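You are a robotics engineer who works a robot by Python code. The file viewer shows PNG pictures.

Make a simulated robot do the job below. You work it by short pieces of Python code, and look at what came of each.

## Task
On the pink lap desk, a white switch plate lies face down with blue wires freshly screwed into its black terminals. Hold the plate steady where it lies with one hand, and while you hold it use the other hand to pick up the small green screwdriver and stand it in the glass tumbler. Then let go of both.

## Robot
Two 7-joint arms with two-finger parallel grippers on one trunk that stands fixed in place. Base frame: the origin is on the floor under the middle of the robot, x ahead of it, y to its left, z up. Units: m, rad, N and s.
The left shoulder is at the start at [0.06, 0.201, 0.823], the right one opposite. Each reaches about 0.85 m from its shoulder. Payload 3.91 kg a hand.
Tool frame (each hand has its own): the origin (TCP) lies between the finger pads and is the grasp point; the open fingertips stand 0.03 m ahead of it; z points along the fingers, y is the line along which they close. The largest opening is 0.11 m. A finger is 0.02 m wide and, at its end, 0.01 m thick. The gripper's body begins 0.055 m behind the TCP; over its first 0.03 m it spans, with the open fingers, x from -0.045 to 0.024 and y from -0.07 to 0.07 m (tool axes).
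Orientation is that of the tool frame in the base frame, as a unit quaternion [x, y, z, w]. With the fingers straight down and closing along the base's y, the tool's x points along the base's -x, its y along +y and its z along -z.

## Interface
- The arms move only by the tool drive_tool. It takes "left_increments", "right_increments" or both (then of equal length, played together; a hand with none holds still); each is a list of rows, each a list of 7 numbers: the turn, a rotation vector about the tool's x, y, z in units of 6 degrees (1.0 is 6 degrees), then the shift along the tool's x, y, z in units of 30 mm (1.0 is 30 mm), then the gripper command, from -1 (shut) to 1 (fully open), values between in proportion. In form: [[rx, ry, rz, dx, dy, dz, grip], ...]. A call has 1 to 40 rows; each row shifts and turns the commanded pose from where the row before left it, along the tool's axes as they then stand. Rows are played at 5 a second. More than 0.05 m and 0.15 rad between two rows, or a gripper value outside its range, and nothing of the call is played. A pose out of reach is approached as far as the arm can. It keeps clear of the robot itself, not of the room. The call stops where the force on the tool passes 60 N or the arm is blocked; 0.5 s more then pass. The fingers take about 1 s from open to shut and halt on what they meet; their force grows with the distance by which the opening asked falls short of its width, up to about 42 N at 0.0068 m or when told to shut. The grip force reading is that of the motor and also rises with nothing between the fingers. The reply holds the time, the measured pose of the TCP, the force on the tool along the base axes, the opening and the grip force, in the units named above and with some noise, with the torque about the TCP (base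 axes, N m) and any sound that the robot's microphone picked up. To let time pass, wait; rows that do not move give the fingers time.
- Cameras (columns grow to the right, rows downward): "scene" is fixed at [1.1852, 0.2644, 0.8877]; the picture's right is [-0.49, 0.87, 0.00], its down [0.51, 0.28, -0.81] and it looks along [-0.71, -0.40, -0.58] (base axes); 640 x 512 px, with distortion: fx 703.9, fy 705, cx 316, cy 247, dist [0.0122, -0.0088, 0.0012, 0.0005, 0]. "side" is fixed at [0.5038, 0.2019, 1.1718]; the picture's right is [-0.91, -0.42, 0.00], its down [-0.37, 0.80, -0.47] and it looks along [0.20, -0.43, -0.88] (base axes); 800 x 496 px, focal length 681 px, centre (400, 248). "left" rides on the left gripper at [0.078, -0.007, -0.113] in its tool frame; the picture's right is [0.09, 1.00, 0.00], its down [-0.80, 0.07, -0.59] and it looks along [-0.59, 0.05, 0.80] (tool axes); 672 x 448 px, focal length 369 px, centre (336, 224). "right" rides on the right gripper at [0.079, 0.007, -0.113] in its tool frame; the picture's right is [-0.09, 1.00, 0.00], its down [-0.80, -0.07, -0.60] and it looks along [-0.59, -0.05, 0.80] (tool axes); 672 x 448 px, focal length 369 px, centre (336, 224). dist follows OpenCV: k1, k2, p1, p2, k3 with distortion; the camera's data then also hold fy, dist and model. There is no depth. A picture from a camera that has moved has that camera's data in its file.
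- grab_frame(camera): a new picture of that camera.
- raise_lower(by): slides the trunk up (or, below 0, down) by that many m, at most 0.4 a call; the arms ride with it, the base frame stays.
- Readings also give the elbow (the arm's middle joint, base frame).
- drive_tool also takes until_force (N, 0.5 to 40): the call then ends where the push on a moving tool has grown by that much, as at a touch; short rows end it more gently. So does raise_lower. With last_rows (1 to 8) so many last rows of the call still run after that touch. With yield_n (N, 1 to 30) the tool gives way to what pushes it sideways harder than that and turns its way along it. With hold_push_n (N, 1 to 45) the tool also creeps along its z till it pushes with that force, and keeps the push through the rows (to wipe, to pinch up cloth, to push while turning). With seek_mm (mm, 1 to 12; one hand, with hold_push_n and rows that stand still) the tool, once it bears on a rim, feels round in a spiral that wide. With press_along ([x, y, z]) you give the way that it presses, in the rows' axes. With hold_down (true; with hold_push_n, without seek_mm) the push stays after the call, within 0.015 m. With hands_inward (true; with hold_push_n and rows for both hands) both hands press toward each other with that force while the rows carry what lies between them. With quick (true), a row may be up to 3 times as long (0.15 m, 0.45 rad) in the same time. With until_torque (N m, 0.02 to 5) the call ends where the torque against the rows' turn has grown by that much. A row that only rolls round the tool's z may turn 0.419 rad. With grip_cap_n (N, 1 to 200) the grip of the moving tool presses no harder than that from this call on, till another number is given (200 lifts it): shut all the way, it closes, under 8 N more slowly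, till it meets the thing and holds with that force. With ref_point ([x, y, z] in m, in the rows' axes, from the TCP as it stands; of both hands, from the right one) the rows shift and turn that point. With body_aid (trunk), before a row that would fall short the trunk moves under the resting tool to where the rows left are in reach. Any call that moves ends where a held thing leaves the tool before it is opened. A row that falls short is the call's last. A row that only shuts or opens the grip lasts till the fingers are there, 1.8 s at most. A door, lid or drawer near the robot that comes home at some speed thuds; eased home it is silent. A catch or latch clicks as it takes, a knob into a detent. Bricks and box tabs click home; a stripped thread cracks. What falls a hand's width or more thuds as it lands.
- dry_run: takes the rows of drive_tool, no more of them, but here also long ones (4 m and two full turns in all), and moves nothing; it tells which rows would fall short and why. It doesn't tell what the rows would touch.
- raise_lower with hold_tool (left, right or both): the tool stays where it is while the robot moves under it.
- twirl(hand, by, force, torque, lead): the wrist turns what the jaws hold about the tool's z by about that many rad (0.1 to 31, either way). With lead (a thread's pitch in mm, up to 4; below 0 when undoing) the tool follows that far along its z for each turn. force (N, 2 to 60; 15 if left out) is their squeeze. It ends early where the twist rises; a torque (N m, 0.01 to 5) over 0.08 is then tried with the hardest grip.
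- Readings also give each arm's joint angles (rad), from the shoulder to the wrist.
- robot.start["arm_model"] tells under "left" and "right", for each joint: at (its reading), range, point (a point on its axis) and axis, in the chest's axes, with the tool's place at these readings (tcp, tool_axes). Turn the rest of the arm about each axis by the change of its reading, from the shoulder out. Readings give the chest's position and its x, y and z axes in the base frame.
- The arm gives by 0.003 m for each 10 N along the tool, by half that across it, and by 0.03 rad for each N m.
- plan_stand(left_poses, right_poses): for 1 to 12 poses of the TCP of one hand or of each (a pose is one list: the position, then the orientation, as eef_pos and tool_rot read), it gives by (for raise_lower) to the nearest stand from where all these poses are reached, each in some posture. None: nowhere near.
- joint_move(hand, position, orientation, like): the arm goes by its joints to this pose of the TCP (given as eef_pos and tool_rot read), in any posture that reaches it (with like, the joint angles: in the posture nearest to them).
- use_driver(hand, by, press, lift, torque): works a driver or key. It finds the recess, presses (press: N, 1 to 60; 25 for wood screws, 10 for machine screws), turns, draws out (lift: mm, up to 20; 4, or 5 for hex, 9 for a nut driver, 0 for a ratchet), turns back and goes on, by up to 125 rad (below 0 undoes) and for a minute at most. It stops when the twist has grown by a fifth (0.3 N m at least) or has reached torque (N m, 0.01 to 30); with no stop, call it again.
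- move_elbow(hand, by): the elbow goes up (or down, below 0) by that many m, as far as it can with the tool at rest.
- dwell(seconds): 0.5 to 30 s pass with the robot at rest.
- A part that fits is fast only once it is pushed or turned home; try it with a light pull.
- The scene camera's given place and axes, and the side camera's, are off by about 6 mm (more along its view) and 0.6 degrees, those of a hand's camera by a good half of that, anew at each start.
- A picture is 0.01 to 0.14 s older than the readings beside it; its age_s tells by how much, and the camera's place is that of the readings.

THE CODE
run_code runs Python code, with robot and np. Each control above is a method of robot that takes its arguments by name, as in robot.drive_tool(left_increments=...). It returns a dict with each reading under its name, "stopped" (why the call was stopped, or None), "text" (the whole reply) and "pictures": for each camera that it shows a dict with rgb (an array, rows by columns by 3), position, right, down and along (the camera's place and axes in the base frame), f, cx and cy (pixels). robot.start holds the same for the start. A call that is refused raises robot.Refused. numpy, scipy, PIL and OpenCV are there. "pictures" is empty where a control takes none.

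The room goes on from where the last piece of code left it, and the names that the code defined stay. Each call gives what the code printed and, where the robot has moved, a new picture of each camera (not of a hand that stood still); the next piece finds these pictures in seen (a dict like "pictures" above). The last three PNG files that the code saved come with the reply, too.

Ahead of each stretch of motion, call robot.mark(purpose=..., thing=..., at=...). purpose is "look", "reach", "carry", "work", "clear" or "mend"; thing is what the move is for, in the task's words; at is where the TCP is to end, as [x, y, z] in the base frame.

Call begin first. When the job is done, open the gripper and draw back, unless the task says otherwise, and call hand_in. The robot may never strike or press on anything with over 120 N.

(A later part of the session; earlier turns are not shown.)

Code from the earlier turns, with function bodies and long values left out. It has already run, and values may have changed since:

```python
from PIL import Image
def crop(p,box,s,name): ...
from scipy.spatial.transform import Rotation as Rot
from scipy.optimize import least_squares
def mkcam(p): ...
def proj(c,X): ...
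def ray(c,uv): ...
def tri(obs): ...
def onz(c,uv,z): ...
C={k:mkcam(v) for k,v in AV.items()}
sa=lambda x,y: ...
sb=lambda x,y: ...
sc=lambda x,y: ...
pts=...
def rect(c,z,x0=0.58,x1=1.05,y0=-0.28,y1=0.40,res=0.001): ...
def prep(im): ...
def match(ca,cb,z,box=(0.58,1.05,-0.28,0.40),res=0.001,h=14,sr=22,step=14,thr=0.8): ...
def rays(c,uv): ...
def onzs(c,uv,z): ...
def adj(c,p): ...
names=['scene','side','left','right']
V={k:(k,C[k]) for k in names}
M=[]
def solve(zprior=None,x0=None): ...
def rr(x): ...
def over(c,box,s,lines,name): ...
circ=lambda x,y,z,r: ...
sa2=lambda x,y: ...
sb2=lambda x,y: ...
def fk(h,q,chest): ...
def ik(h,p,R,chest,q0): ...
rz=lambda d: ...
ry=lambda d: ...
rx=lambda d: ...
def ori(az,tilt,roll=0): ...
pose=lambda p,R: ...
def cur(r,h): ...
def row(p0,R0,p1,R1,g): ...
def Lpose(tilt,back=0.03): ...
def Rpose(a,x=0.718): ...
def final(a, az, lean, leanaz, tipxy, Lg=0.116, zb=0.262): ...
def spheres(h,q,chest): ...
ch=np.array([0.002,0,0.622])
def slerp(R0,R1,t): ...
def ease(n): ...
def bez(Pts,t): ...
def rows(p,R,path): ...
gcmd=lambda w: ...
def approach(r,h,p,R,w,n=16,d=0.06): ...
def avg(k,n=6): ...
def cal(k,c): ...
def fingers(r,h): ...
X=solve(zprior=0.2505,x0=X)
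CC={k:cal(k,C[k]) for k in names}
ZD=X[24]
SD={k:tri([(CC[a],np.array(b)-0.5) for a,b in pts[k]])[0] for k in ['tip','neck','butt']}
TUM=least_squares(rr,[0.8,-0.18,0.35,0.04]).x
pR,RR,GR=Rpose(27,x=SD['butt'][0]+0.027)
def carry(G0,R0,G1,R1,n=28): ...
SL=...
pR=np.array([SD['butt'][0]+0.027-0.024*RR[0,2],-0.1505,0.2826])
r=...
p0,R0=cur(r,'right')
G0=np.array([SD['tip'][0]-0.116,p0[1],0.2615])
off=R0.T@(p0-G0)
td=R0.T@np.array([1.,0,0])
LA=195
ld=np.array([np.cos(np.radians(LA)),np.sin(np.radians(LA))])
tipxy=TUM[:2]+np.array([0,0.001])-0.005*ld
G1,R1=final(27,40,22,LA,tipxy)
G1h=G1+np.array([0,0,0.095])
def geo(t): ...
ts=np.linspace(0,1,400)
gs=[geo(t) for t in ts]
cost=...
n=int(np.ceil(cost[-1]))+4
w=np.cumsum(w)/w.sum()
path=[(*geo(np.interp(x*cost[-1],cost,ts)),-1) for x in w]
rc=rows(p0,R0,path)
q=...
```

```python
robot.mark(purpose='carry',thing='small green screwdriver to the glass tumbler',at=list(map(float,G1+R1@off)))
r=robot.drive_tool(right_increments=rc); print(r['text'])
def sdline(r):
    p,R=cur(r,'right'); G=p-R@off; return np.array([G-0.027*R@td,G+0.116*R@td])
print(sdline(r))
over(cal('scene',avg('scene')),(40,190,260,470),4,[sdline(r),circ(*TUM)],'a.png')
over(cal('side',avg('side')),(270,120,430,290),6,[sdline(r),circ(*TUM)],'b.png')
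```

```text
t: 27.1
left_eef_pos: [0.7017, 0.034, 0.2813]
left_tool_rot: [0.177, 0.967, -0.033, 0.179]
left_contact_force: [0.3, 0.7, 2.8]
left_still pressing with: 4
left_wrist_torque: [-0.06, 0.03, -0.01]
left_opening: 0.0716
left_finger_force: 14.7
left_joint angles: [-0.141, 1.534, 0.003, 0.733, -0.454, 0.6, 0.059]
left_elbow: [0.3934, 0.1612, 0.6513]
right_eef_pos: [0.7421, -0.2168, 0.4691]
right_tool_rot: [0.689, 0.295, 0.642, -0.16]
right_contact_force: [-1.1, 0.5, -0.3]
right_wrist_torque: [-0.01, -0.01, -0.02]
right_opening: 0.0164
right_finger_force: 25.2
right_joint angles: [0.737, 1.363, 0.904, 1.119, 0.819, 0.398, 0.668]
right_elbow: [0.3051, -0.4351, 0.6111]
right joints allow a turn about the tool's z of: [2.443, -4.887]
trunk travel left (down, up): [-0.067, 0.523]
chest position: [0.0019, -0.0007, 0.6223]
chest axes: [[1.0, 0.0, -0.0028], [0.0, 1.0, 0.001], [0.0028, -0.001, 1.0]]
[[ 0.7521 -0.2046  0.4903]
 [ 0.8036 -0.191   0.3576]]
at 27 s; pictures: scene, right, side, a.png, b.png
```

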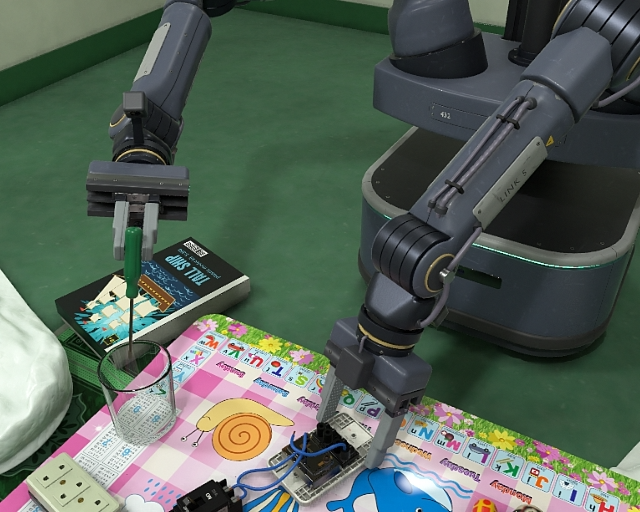

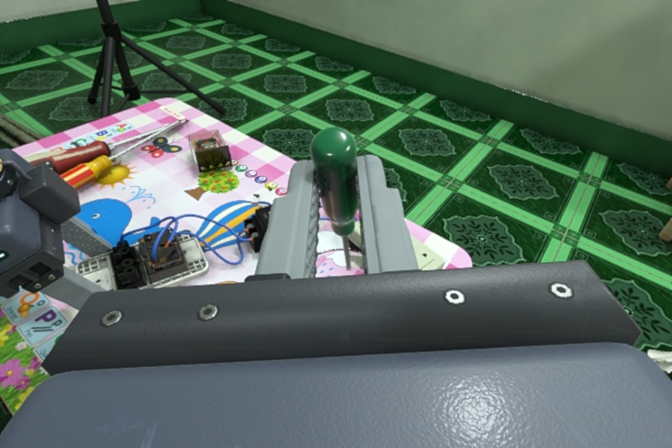

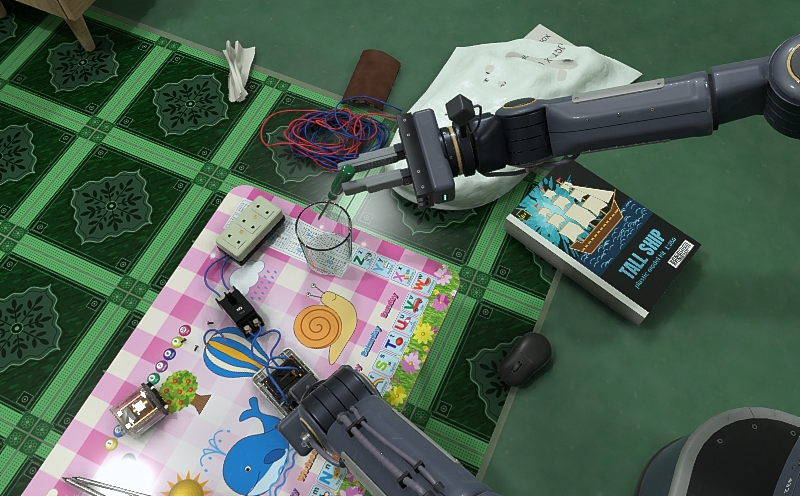

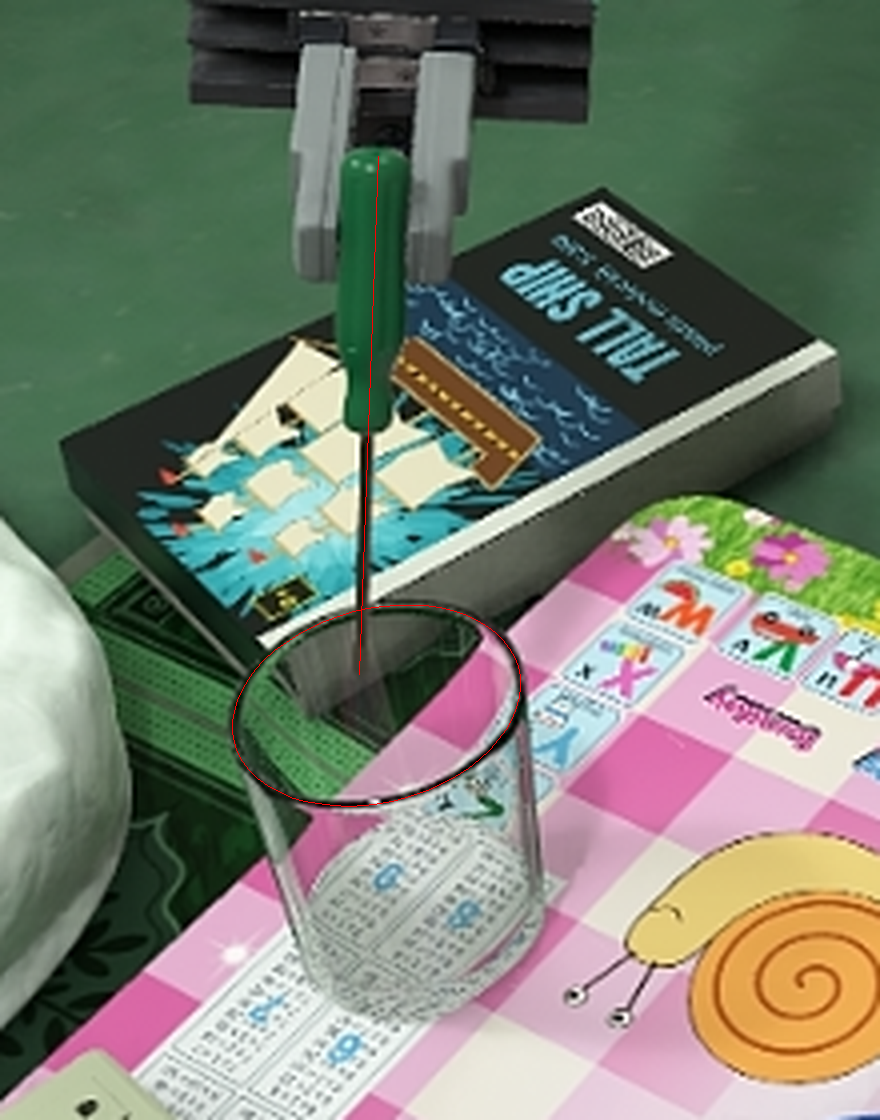

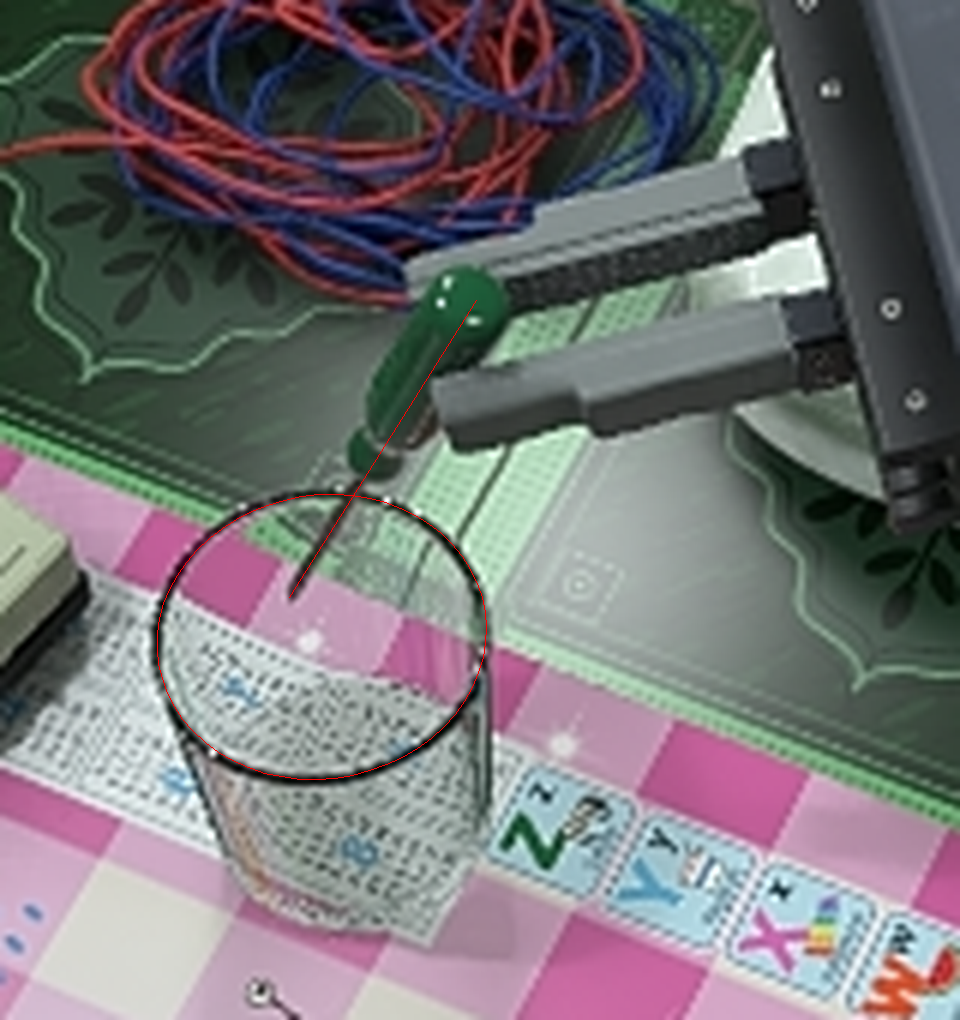

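```python
p0,R0=cur(r,'right'); d=np.array([0.0005,0,0.273-sdline(r)[1,2]])
robot.mark(purpose='carry',thing='small green screwdriver into the glass tumbler',at=list(map(float,p0+d-np.array([0,0,0.012]))))
r=robot.drive_tool(right_increments=rows(p0,R0,[(p0+d*t,R0,-1) for t in ease(8)])); print(sdline(r),r['right_contact_force'],r['stopped'])
if np.linalg.norm(r['right_contact_force'])<2.5:
    p0,R0=cur(r,'right')
    r=robot.drive_tool(right_increments=rows(p0,R0,[(p0-np.array([0,0,0.001*(i+1)]),R0,-1) for i in range(19)]),until_force=2.0); print(r['text'])
print(sdline(r))
over(cal('scene',avg('scene')),(40,240,260,470),4,[sdline(r),circ(*TUM)],'a.png')
over(cal('side',avg('side')),(270,150,430,290),6,[sdline(r),circ(*TUM)],'b.png')
```

```text
[[ 0.7524 -0.205   0.4048]
 [ 0.8039 -0.1914  0.2721]] [0.0, -0.4, -0.6] None
t: 31.7
left_eef_pos: [0.703, 0.0333, 0.2808]
left_tool_rot: [0.176, 0.967, -0.034, 0.181]
left_contact_force: [0.8, 0.6, 5.9]
left_still pressing with: 4
left_wrist_torque: [-0.01, -0.01, 0.03]
left_opening: 0.0716
left_finger_force: 15.1
left_joint angles: [-0.143, 1.534, 0.003, 0.73, -0.454, 0.604, 0.061]
left_elbow: [0.3916, 0.1611, 0.6487]
right_eef_pos: [0.742, -0.2167, 0.376]
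right_tool_rot: [0.688, 0.296, 0.643, -0.16]
right_contact_force: [-0.3, 0.5, 1.1]
right_wrist_torque: [0.0, -0.07, -0.02]
right_opening: 0.0164
right_finger_force: 24.1
right_joint angles: [0.735, 1.573, 0.894, 0.942, 0.756, 0.496, 0.588]
right_elbow: [0.3109, -0.4144, 0.5414]
right joints allow a turn about the tool's z of: [2.618, -4.538]
trunk travel left (down, up): [-0.065, 0.525]
chest position: [0.0009, 0.0006, 0.6209]
chest axes: [[1.0, 0.0, -0.0025], [0.0, 1.0, 0.0009], [0.0025, -0.0009, 1.0]]
stopped in row 10 (right hand): the force on the tool changed by as much as was asked; the commanded pose now lies on the row's line, as far along as the tool got
[[ 0.7519 -0.2045  0.3972]
 [ 0.8038 -0.1908  0.2646]]
at 32 s; pictures: scene, right, side, a.png, b.png
```

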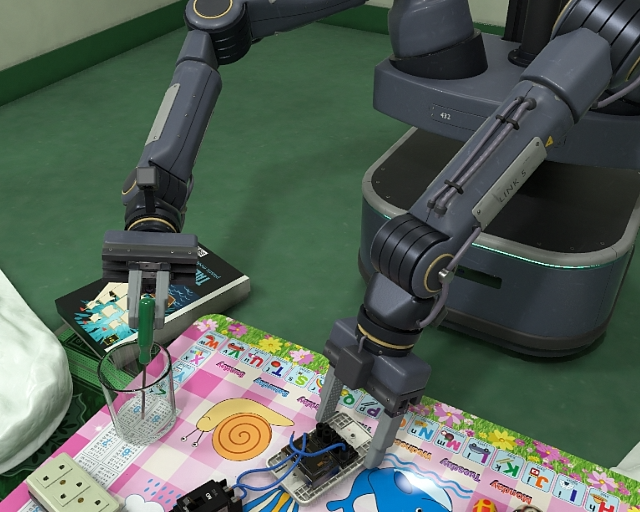

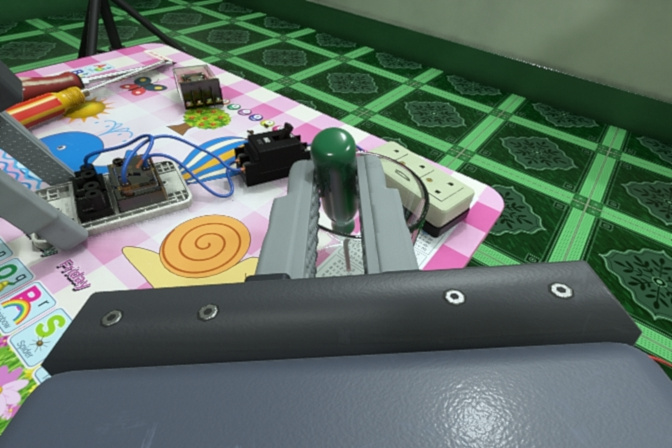

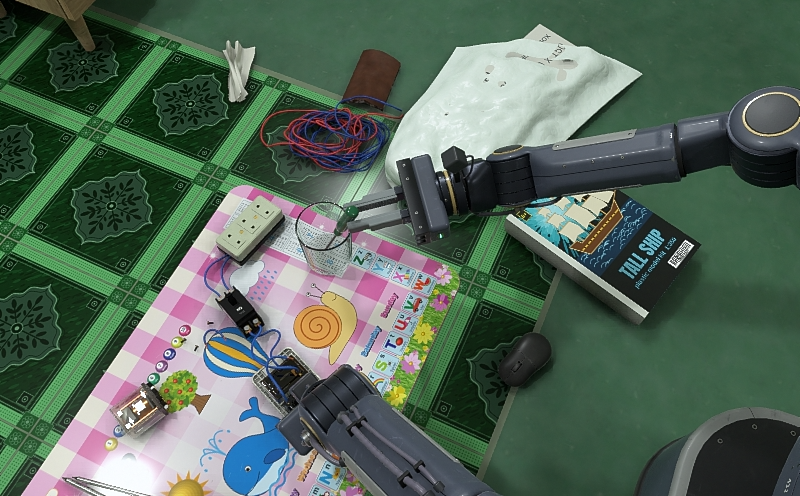

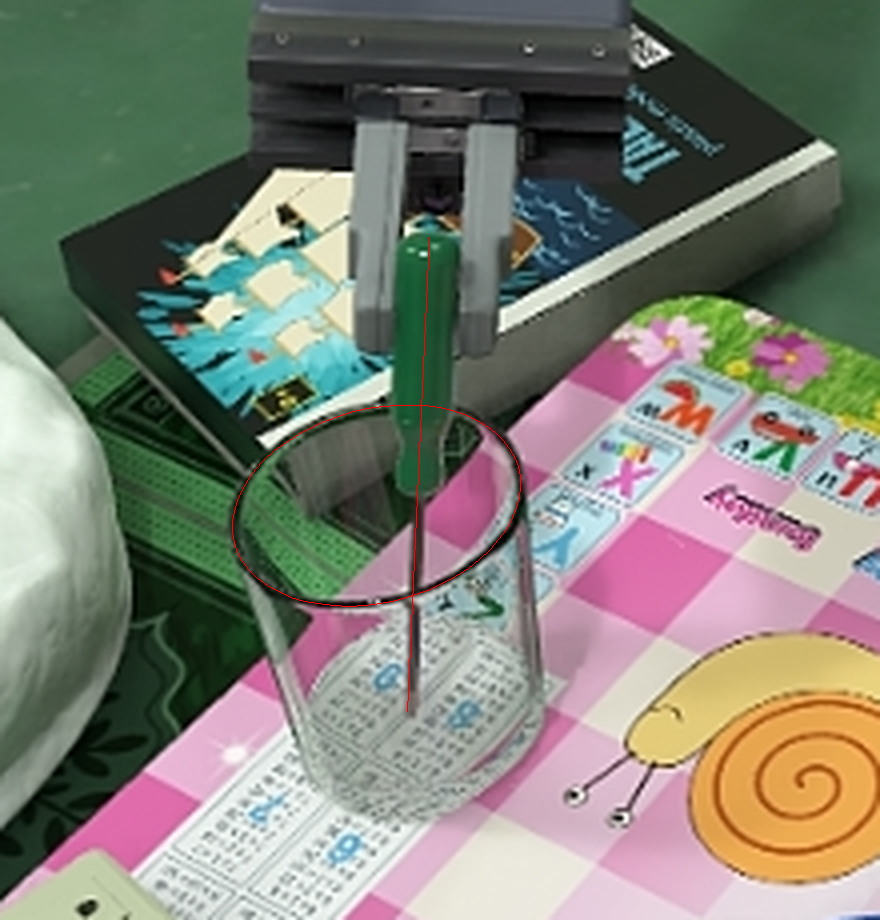

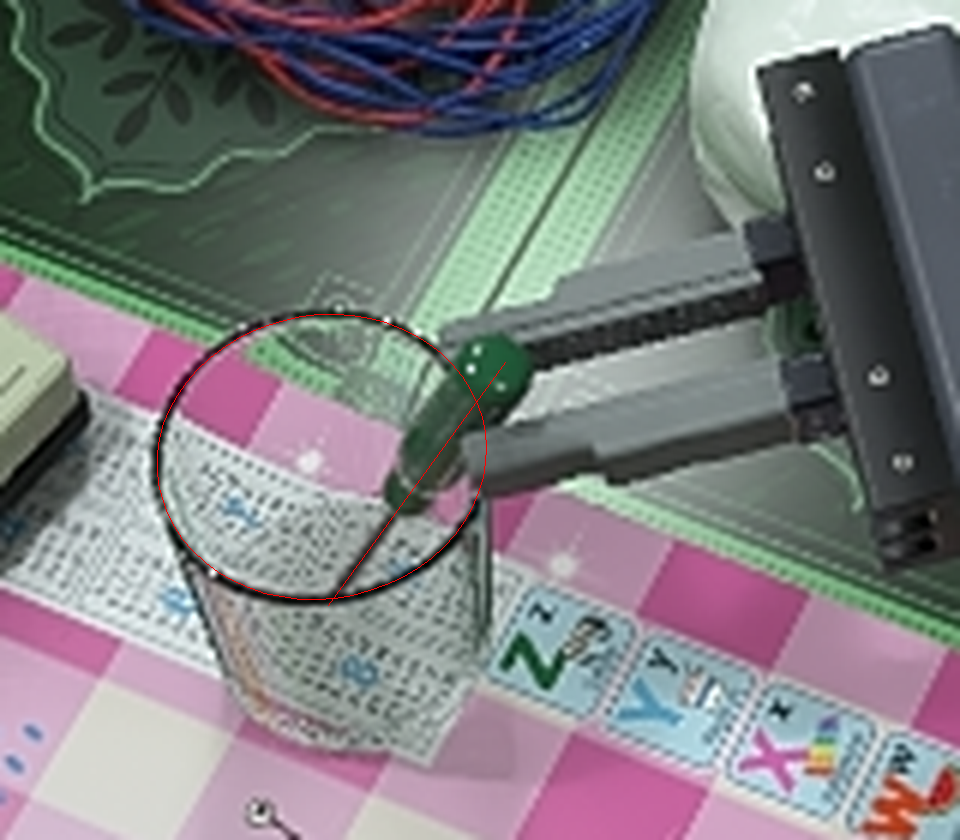

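```python
p0,R0=cur(r,'right'); pe=p0-0.11*R0[:,2]+np.array([0,0,0.04])
robot.mark(purpose='clear',thing='small green screwdriver',at=list(map(float,pe)))
path=[(p0,R0,gcmd(w)) for w in (0.024,0.036,0.052,0.052)]+[(bez([p0,p0-0.06*R0[:,2],pe],t),R0,gcmd(0.052+0.03*t)) for t in ease(8)]
ro=rows(p0,R0,path); dr=robot.dry_run(right_increments=ro)['text']; print(dr)
if 'every row' in dr:
    r=robot.drive_tool(right_increments=ro); print(r['text'])
over(cal('scene',avg('scene')),(40,240,260,470),4,[circ(*TUM)],'a.png')
over(cal('side',avg('side')),(270,150,430,290),6,[circ(*TUM)],'b.png')
```

```text
every row is in reach
t: 35.3
left_eef_pos: [0.7014, 0.0323, 0.283]
left_tool_rot: [0.178, 0.967, -0.033, 0.181]
left_contact_force: [0.6, -0.2, 3.8]
left_still pressing with: 4
left_wrist_torque: [0.03, -0.04, 0.01]
left_opening: 0.0716
left_finger_force: 15.1
left_joint angles: [-0.143, 1.531, 0.003, 0.735, -0.454, 0.6, 0.059]
left_elbow: [0.3948, 0.1641, 0.6492]
right_eef_pos: [0.655, -0.2813, 0.4286]
right_tool_rot: [0.69, 0.295, 0.642, -0.16]
right_contact_force: [-0.2, 0.3, -0.2]
right_wrist_torque: [0.03, 0.0, -0.02]
right_opening: 0.0806
right_finger_force: 0.0
right_joint angles: [1.04, 1.349, 0.946, 1.367, 0.787, 0.449, 0.539]
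right_elbow: [0.2281, -0.4931, 0.5964]
right joints allow a turn about the tool's z of: [2.618, -4.887]
trunk travel left (down, up): [-0.065, 0.525]
chest position: [0.0008, 0.0004, 0.6208]
chest axes: [[1.0, 0.0, -0.0025], [0.0, 1.0, 0.0012], [0.0025, -0.0012, 1.0]]
at 35 s; pictures: scene, right, side, a.png, b.png
```

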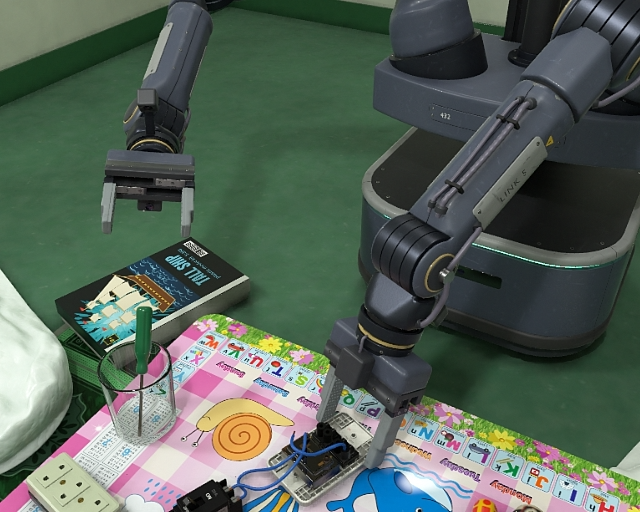

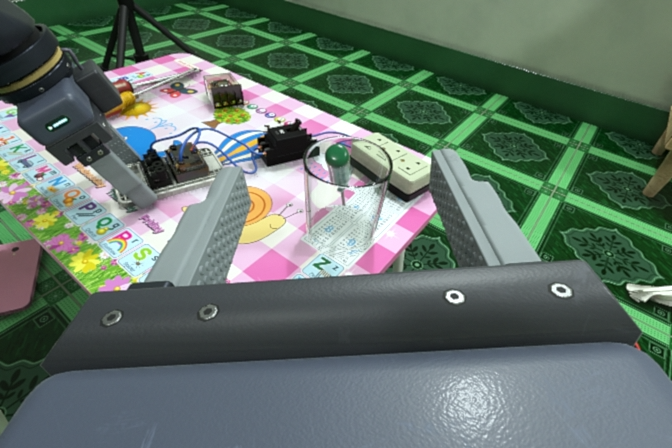

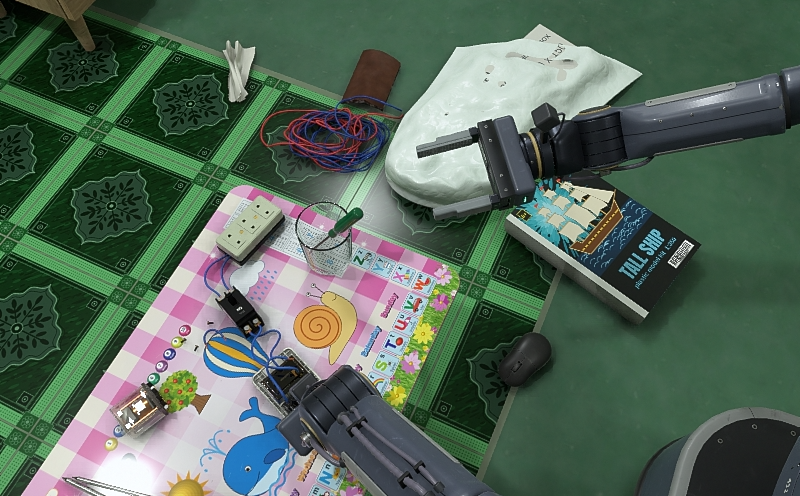

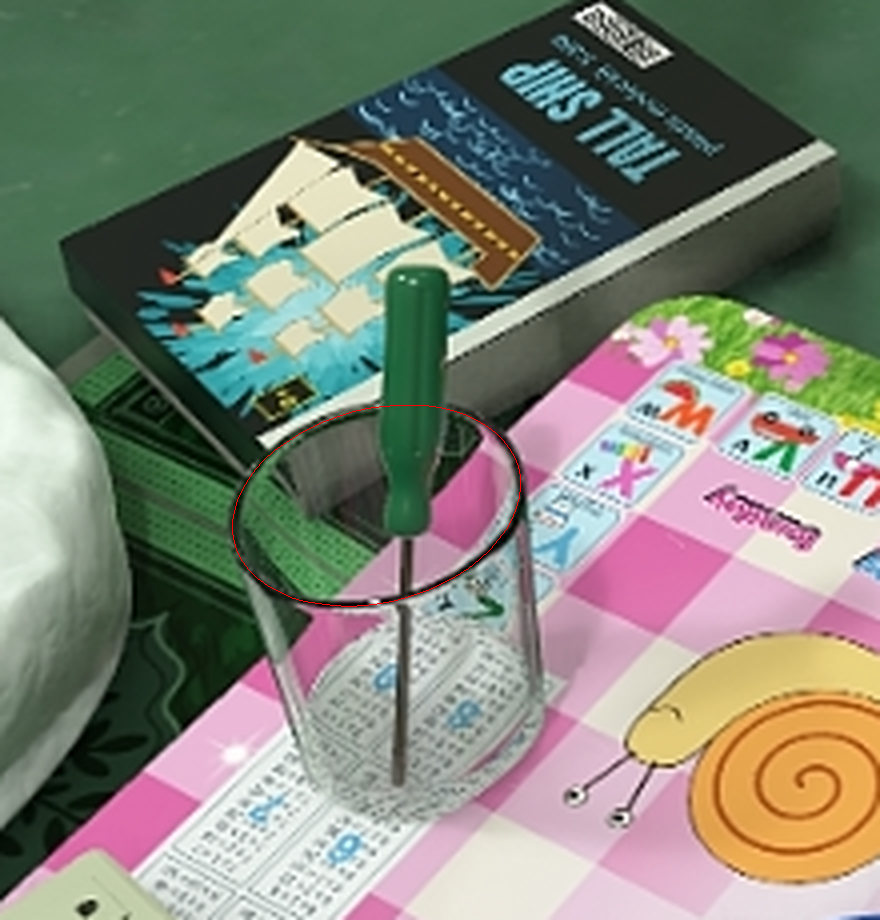

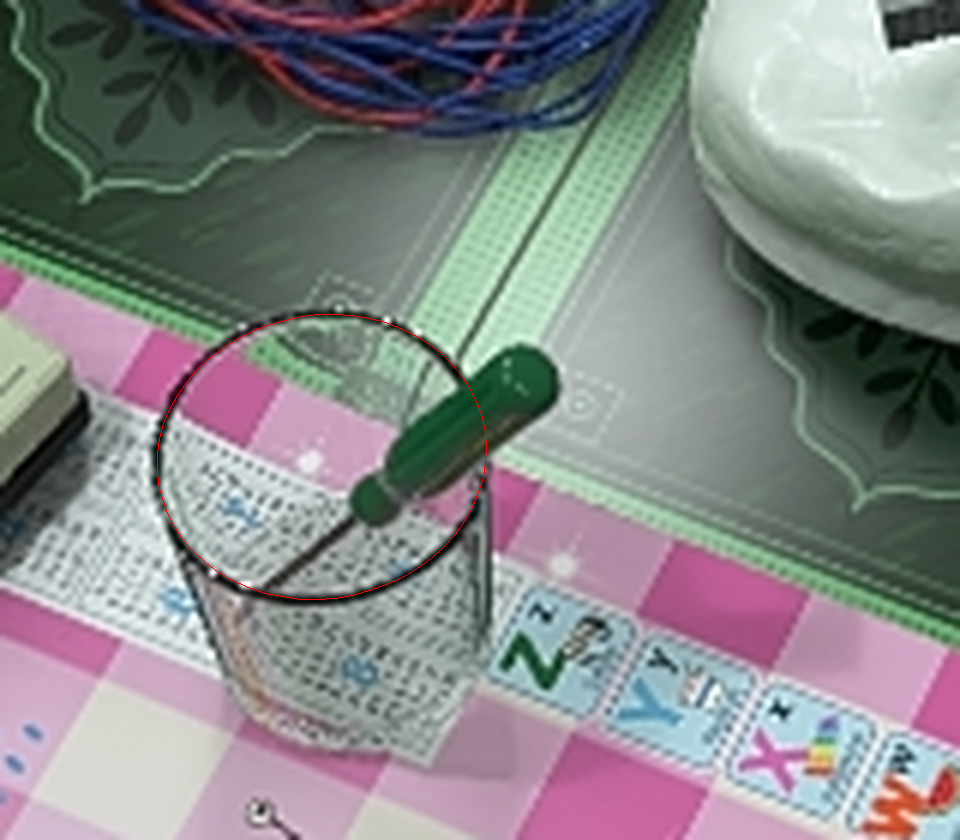

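```python
p0,R0=cur(r,'left'); pe=p0-0.14*R0[:,2]+np.array([-0.02,0.02,0])
robot.mark(purpose='clear',thing='white switch plate',at=list(map(float,pe)))
pu=p0+np.array([0,0,0.0005])
path=[(pu,R0,gcmd(0.098))]*3+[(bez([pu,p0-0.08*R0[:,2],pe],t),R0,gcmd(0.098)) for t in ease(8)]
r=robot.drive_tool(left_increments=rows(p0,R0,path)); print(r['text'])
cs=cal('scene',avg('scene')); cd=cal('side',avg('side'))
Image.fromarray(np.vstack([C['scene']['rgb'][290:,:440],cs['rgb'][290:,:440]])).resize((1100,1110),Image.LANCZOS).save('a.png')
Image.fromarray(np.hstack([C['side']['rgb'][170:460,180:420],cd['rgb'][170:460,180:420]])).resize((1440,870),Image.LANCZOS).save('b.png')
```

```text
t: 38.4
left_eef_pos: [0.6341, 0.0714, 0.4106]
left_tool_rot: [0.178, 0.967, -0.033, 0.181]
left_contact_force: [0.1, -0.7, 0.4]
left_wrist_torque: [0.02, 0.02, -0.02]
left_opening: 0.0976
left_finger_force: 0.1
left_joint angles: [-0.209, 1.045, -0.051, 1.318, -0.459, 0.515, 0.138]
left_elbow: [0.3466, 0.2034, 0.8024]
right_eef_pos: [0.6547, -0.2816, 0.4286]
right_tool_rot: [0.69, 0.295, 0.642, -0.16]
right_contact_force: [0.3, -0.4, -0.3]
right_wrist_torque: [0.02, -0.03, 0.01]
right_opening: 0.0806
right_finger_force: 0.1
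right_joint angles: [1.042, 1.349, 0.946, 1.367, 0.785, 0.452, 0.539]
right_elbow: [0.228, -0.4929, 0.5907]
left joints allow a turn about the tool's z of: [3.491, -3.84]
trunk travel left (down, up): [-0.065, 0.525]
chest position: [0.0009, 0.0005, 0.6208]
chest axes: [[1.0, 0.0, -0.0025], [0.0, 1.0, 0.001], [0.0025, -0.001, 1.0]]
at 38 s; pictures: scene, left, side, a.png, b.png
```

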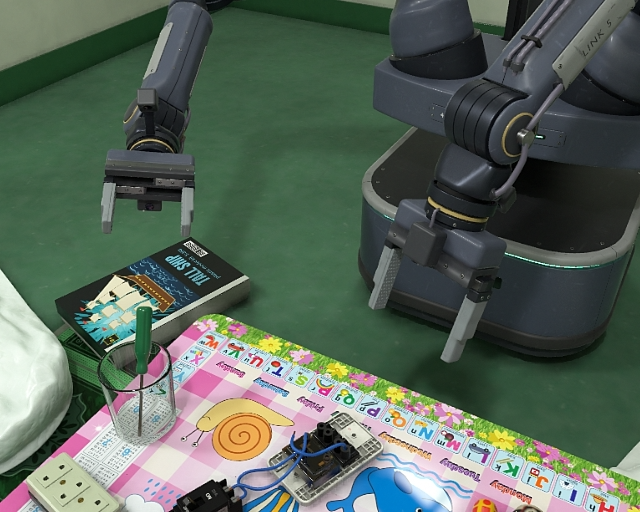

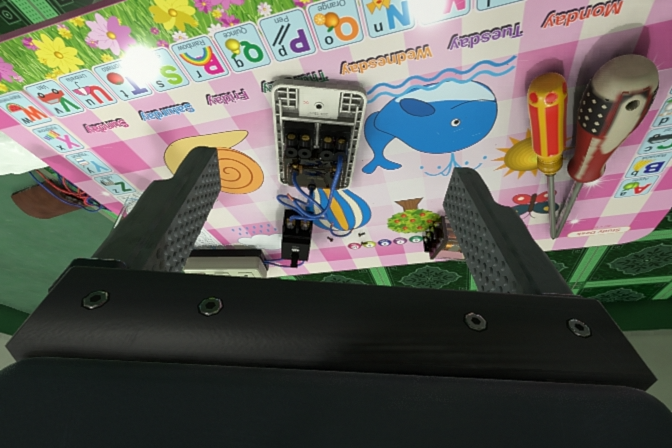

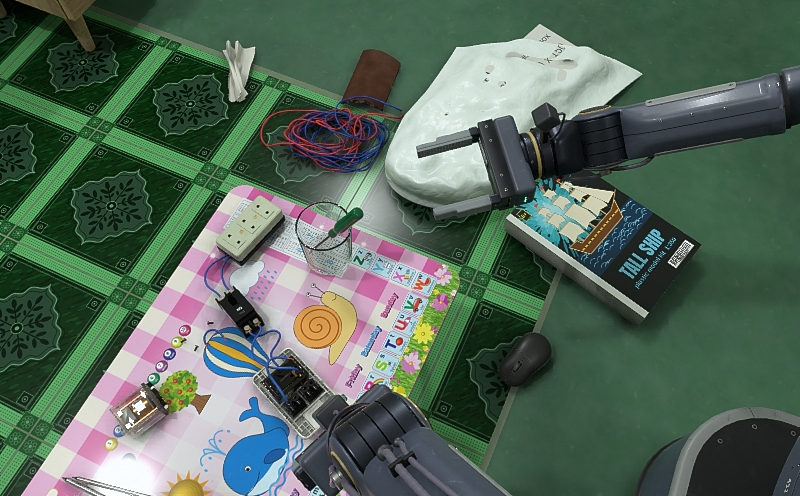

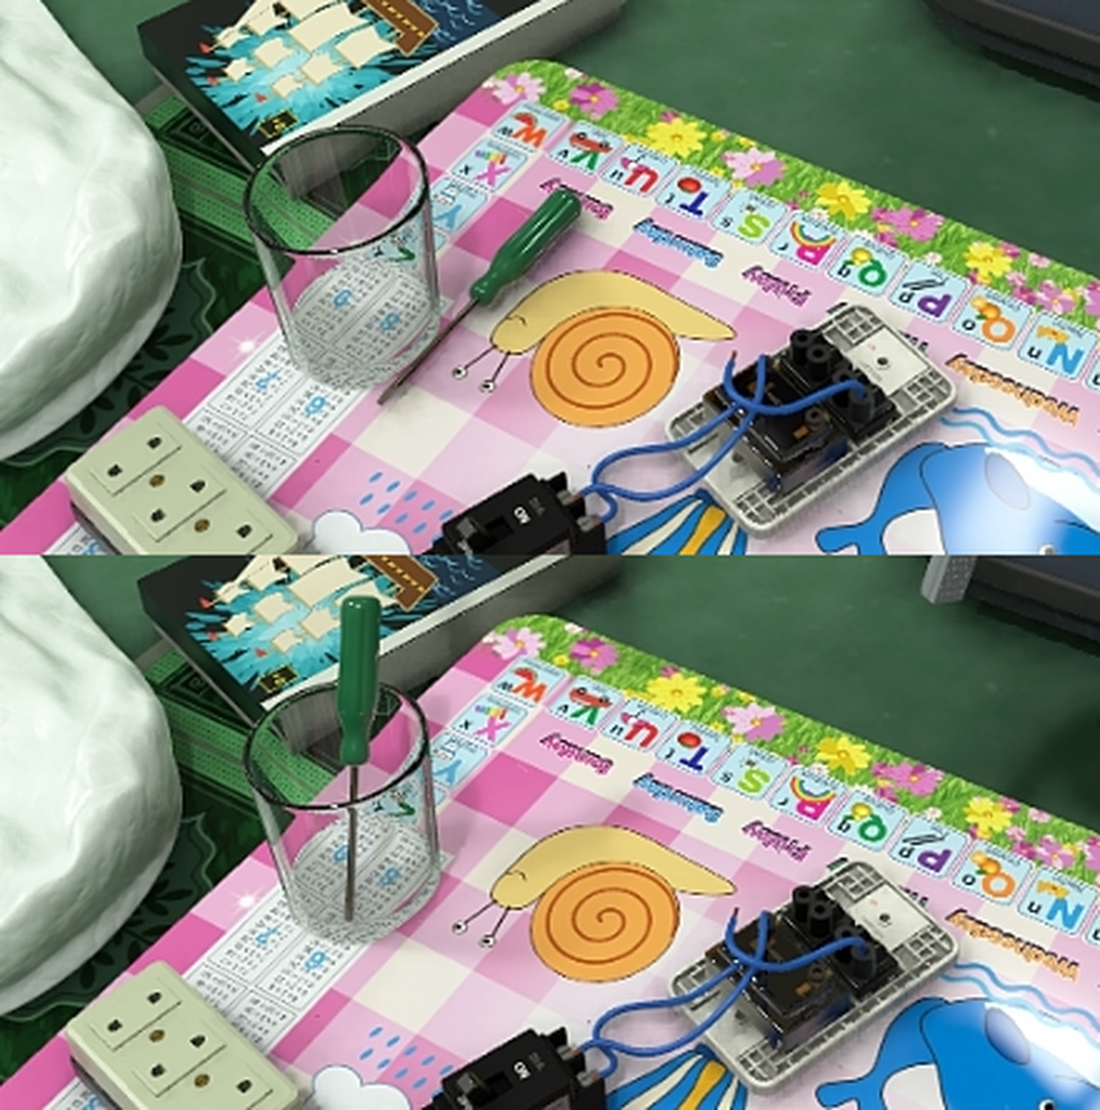

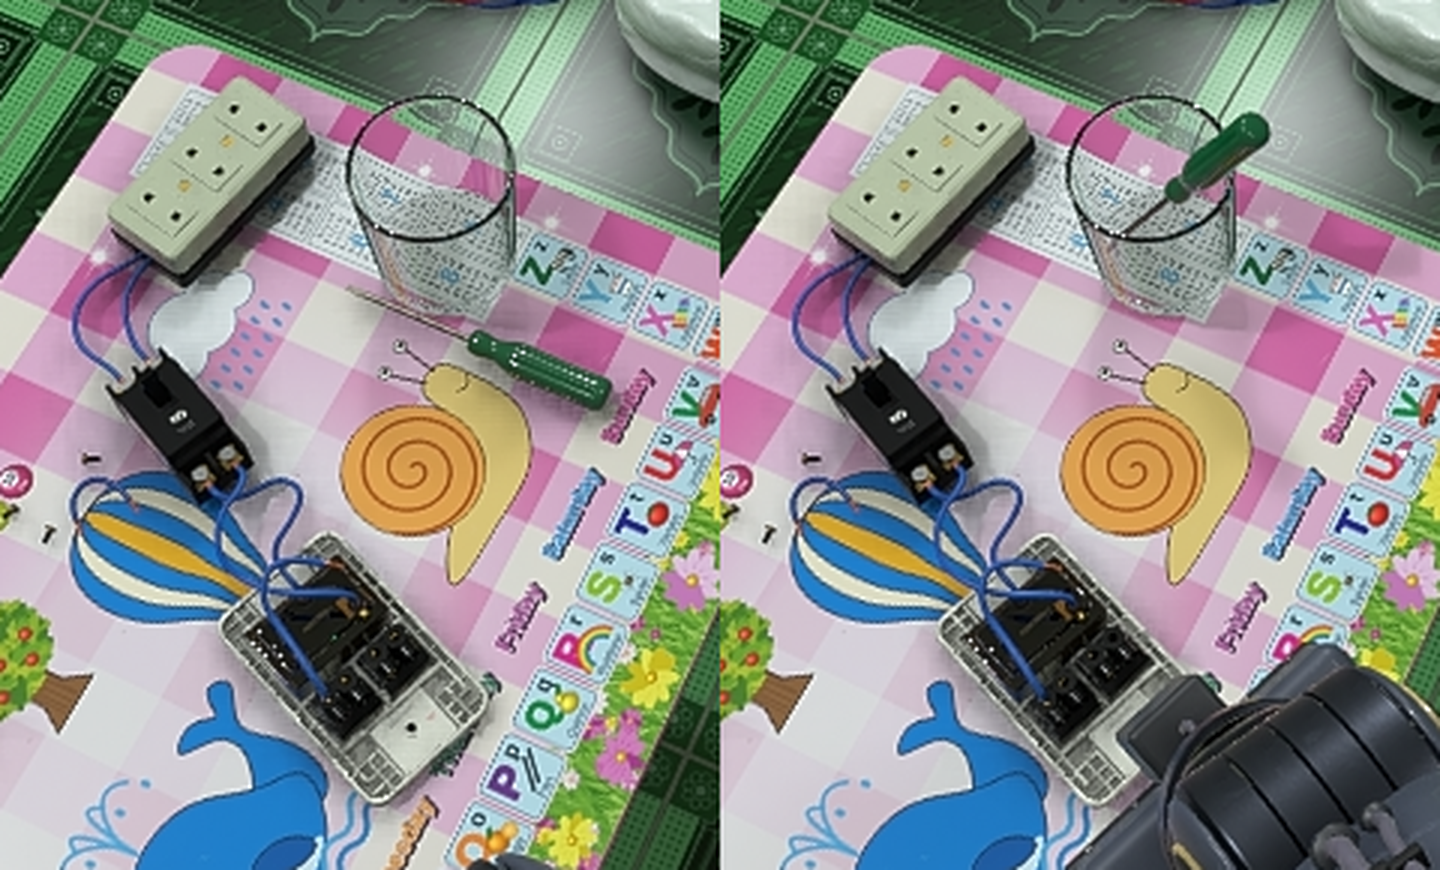

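Request:
hand_in()

```text
Handed in.
```

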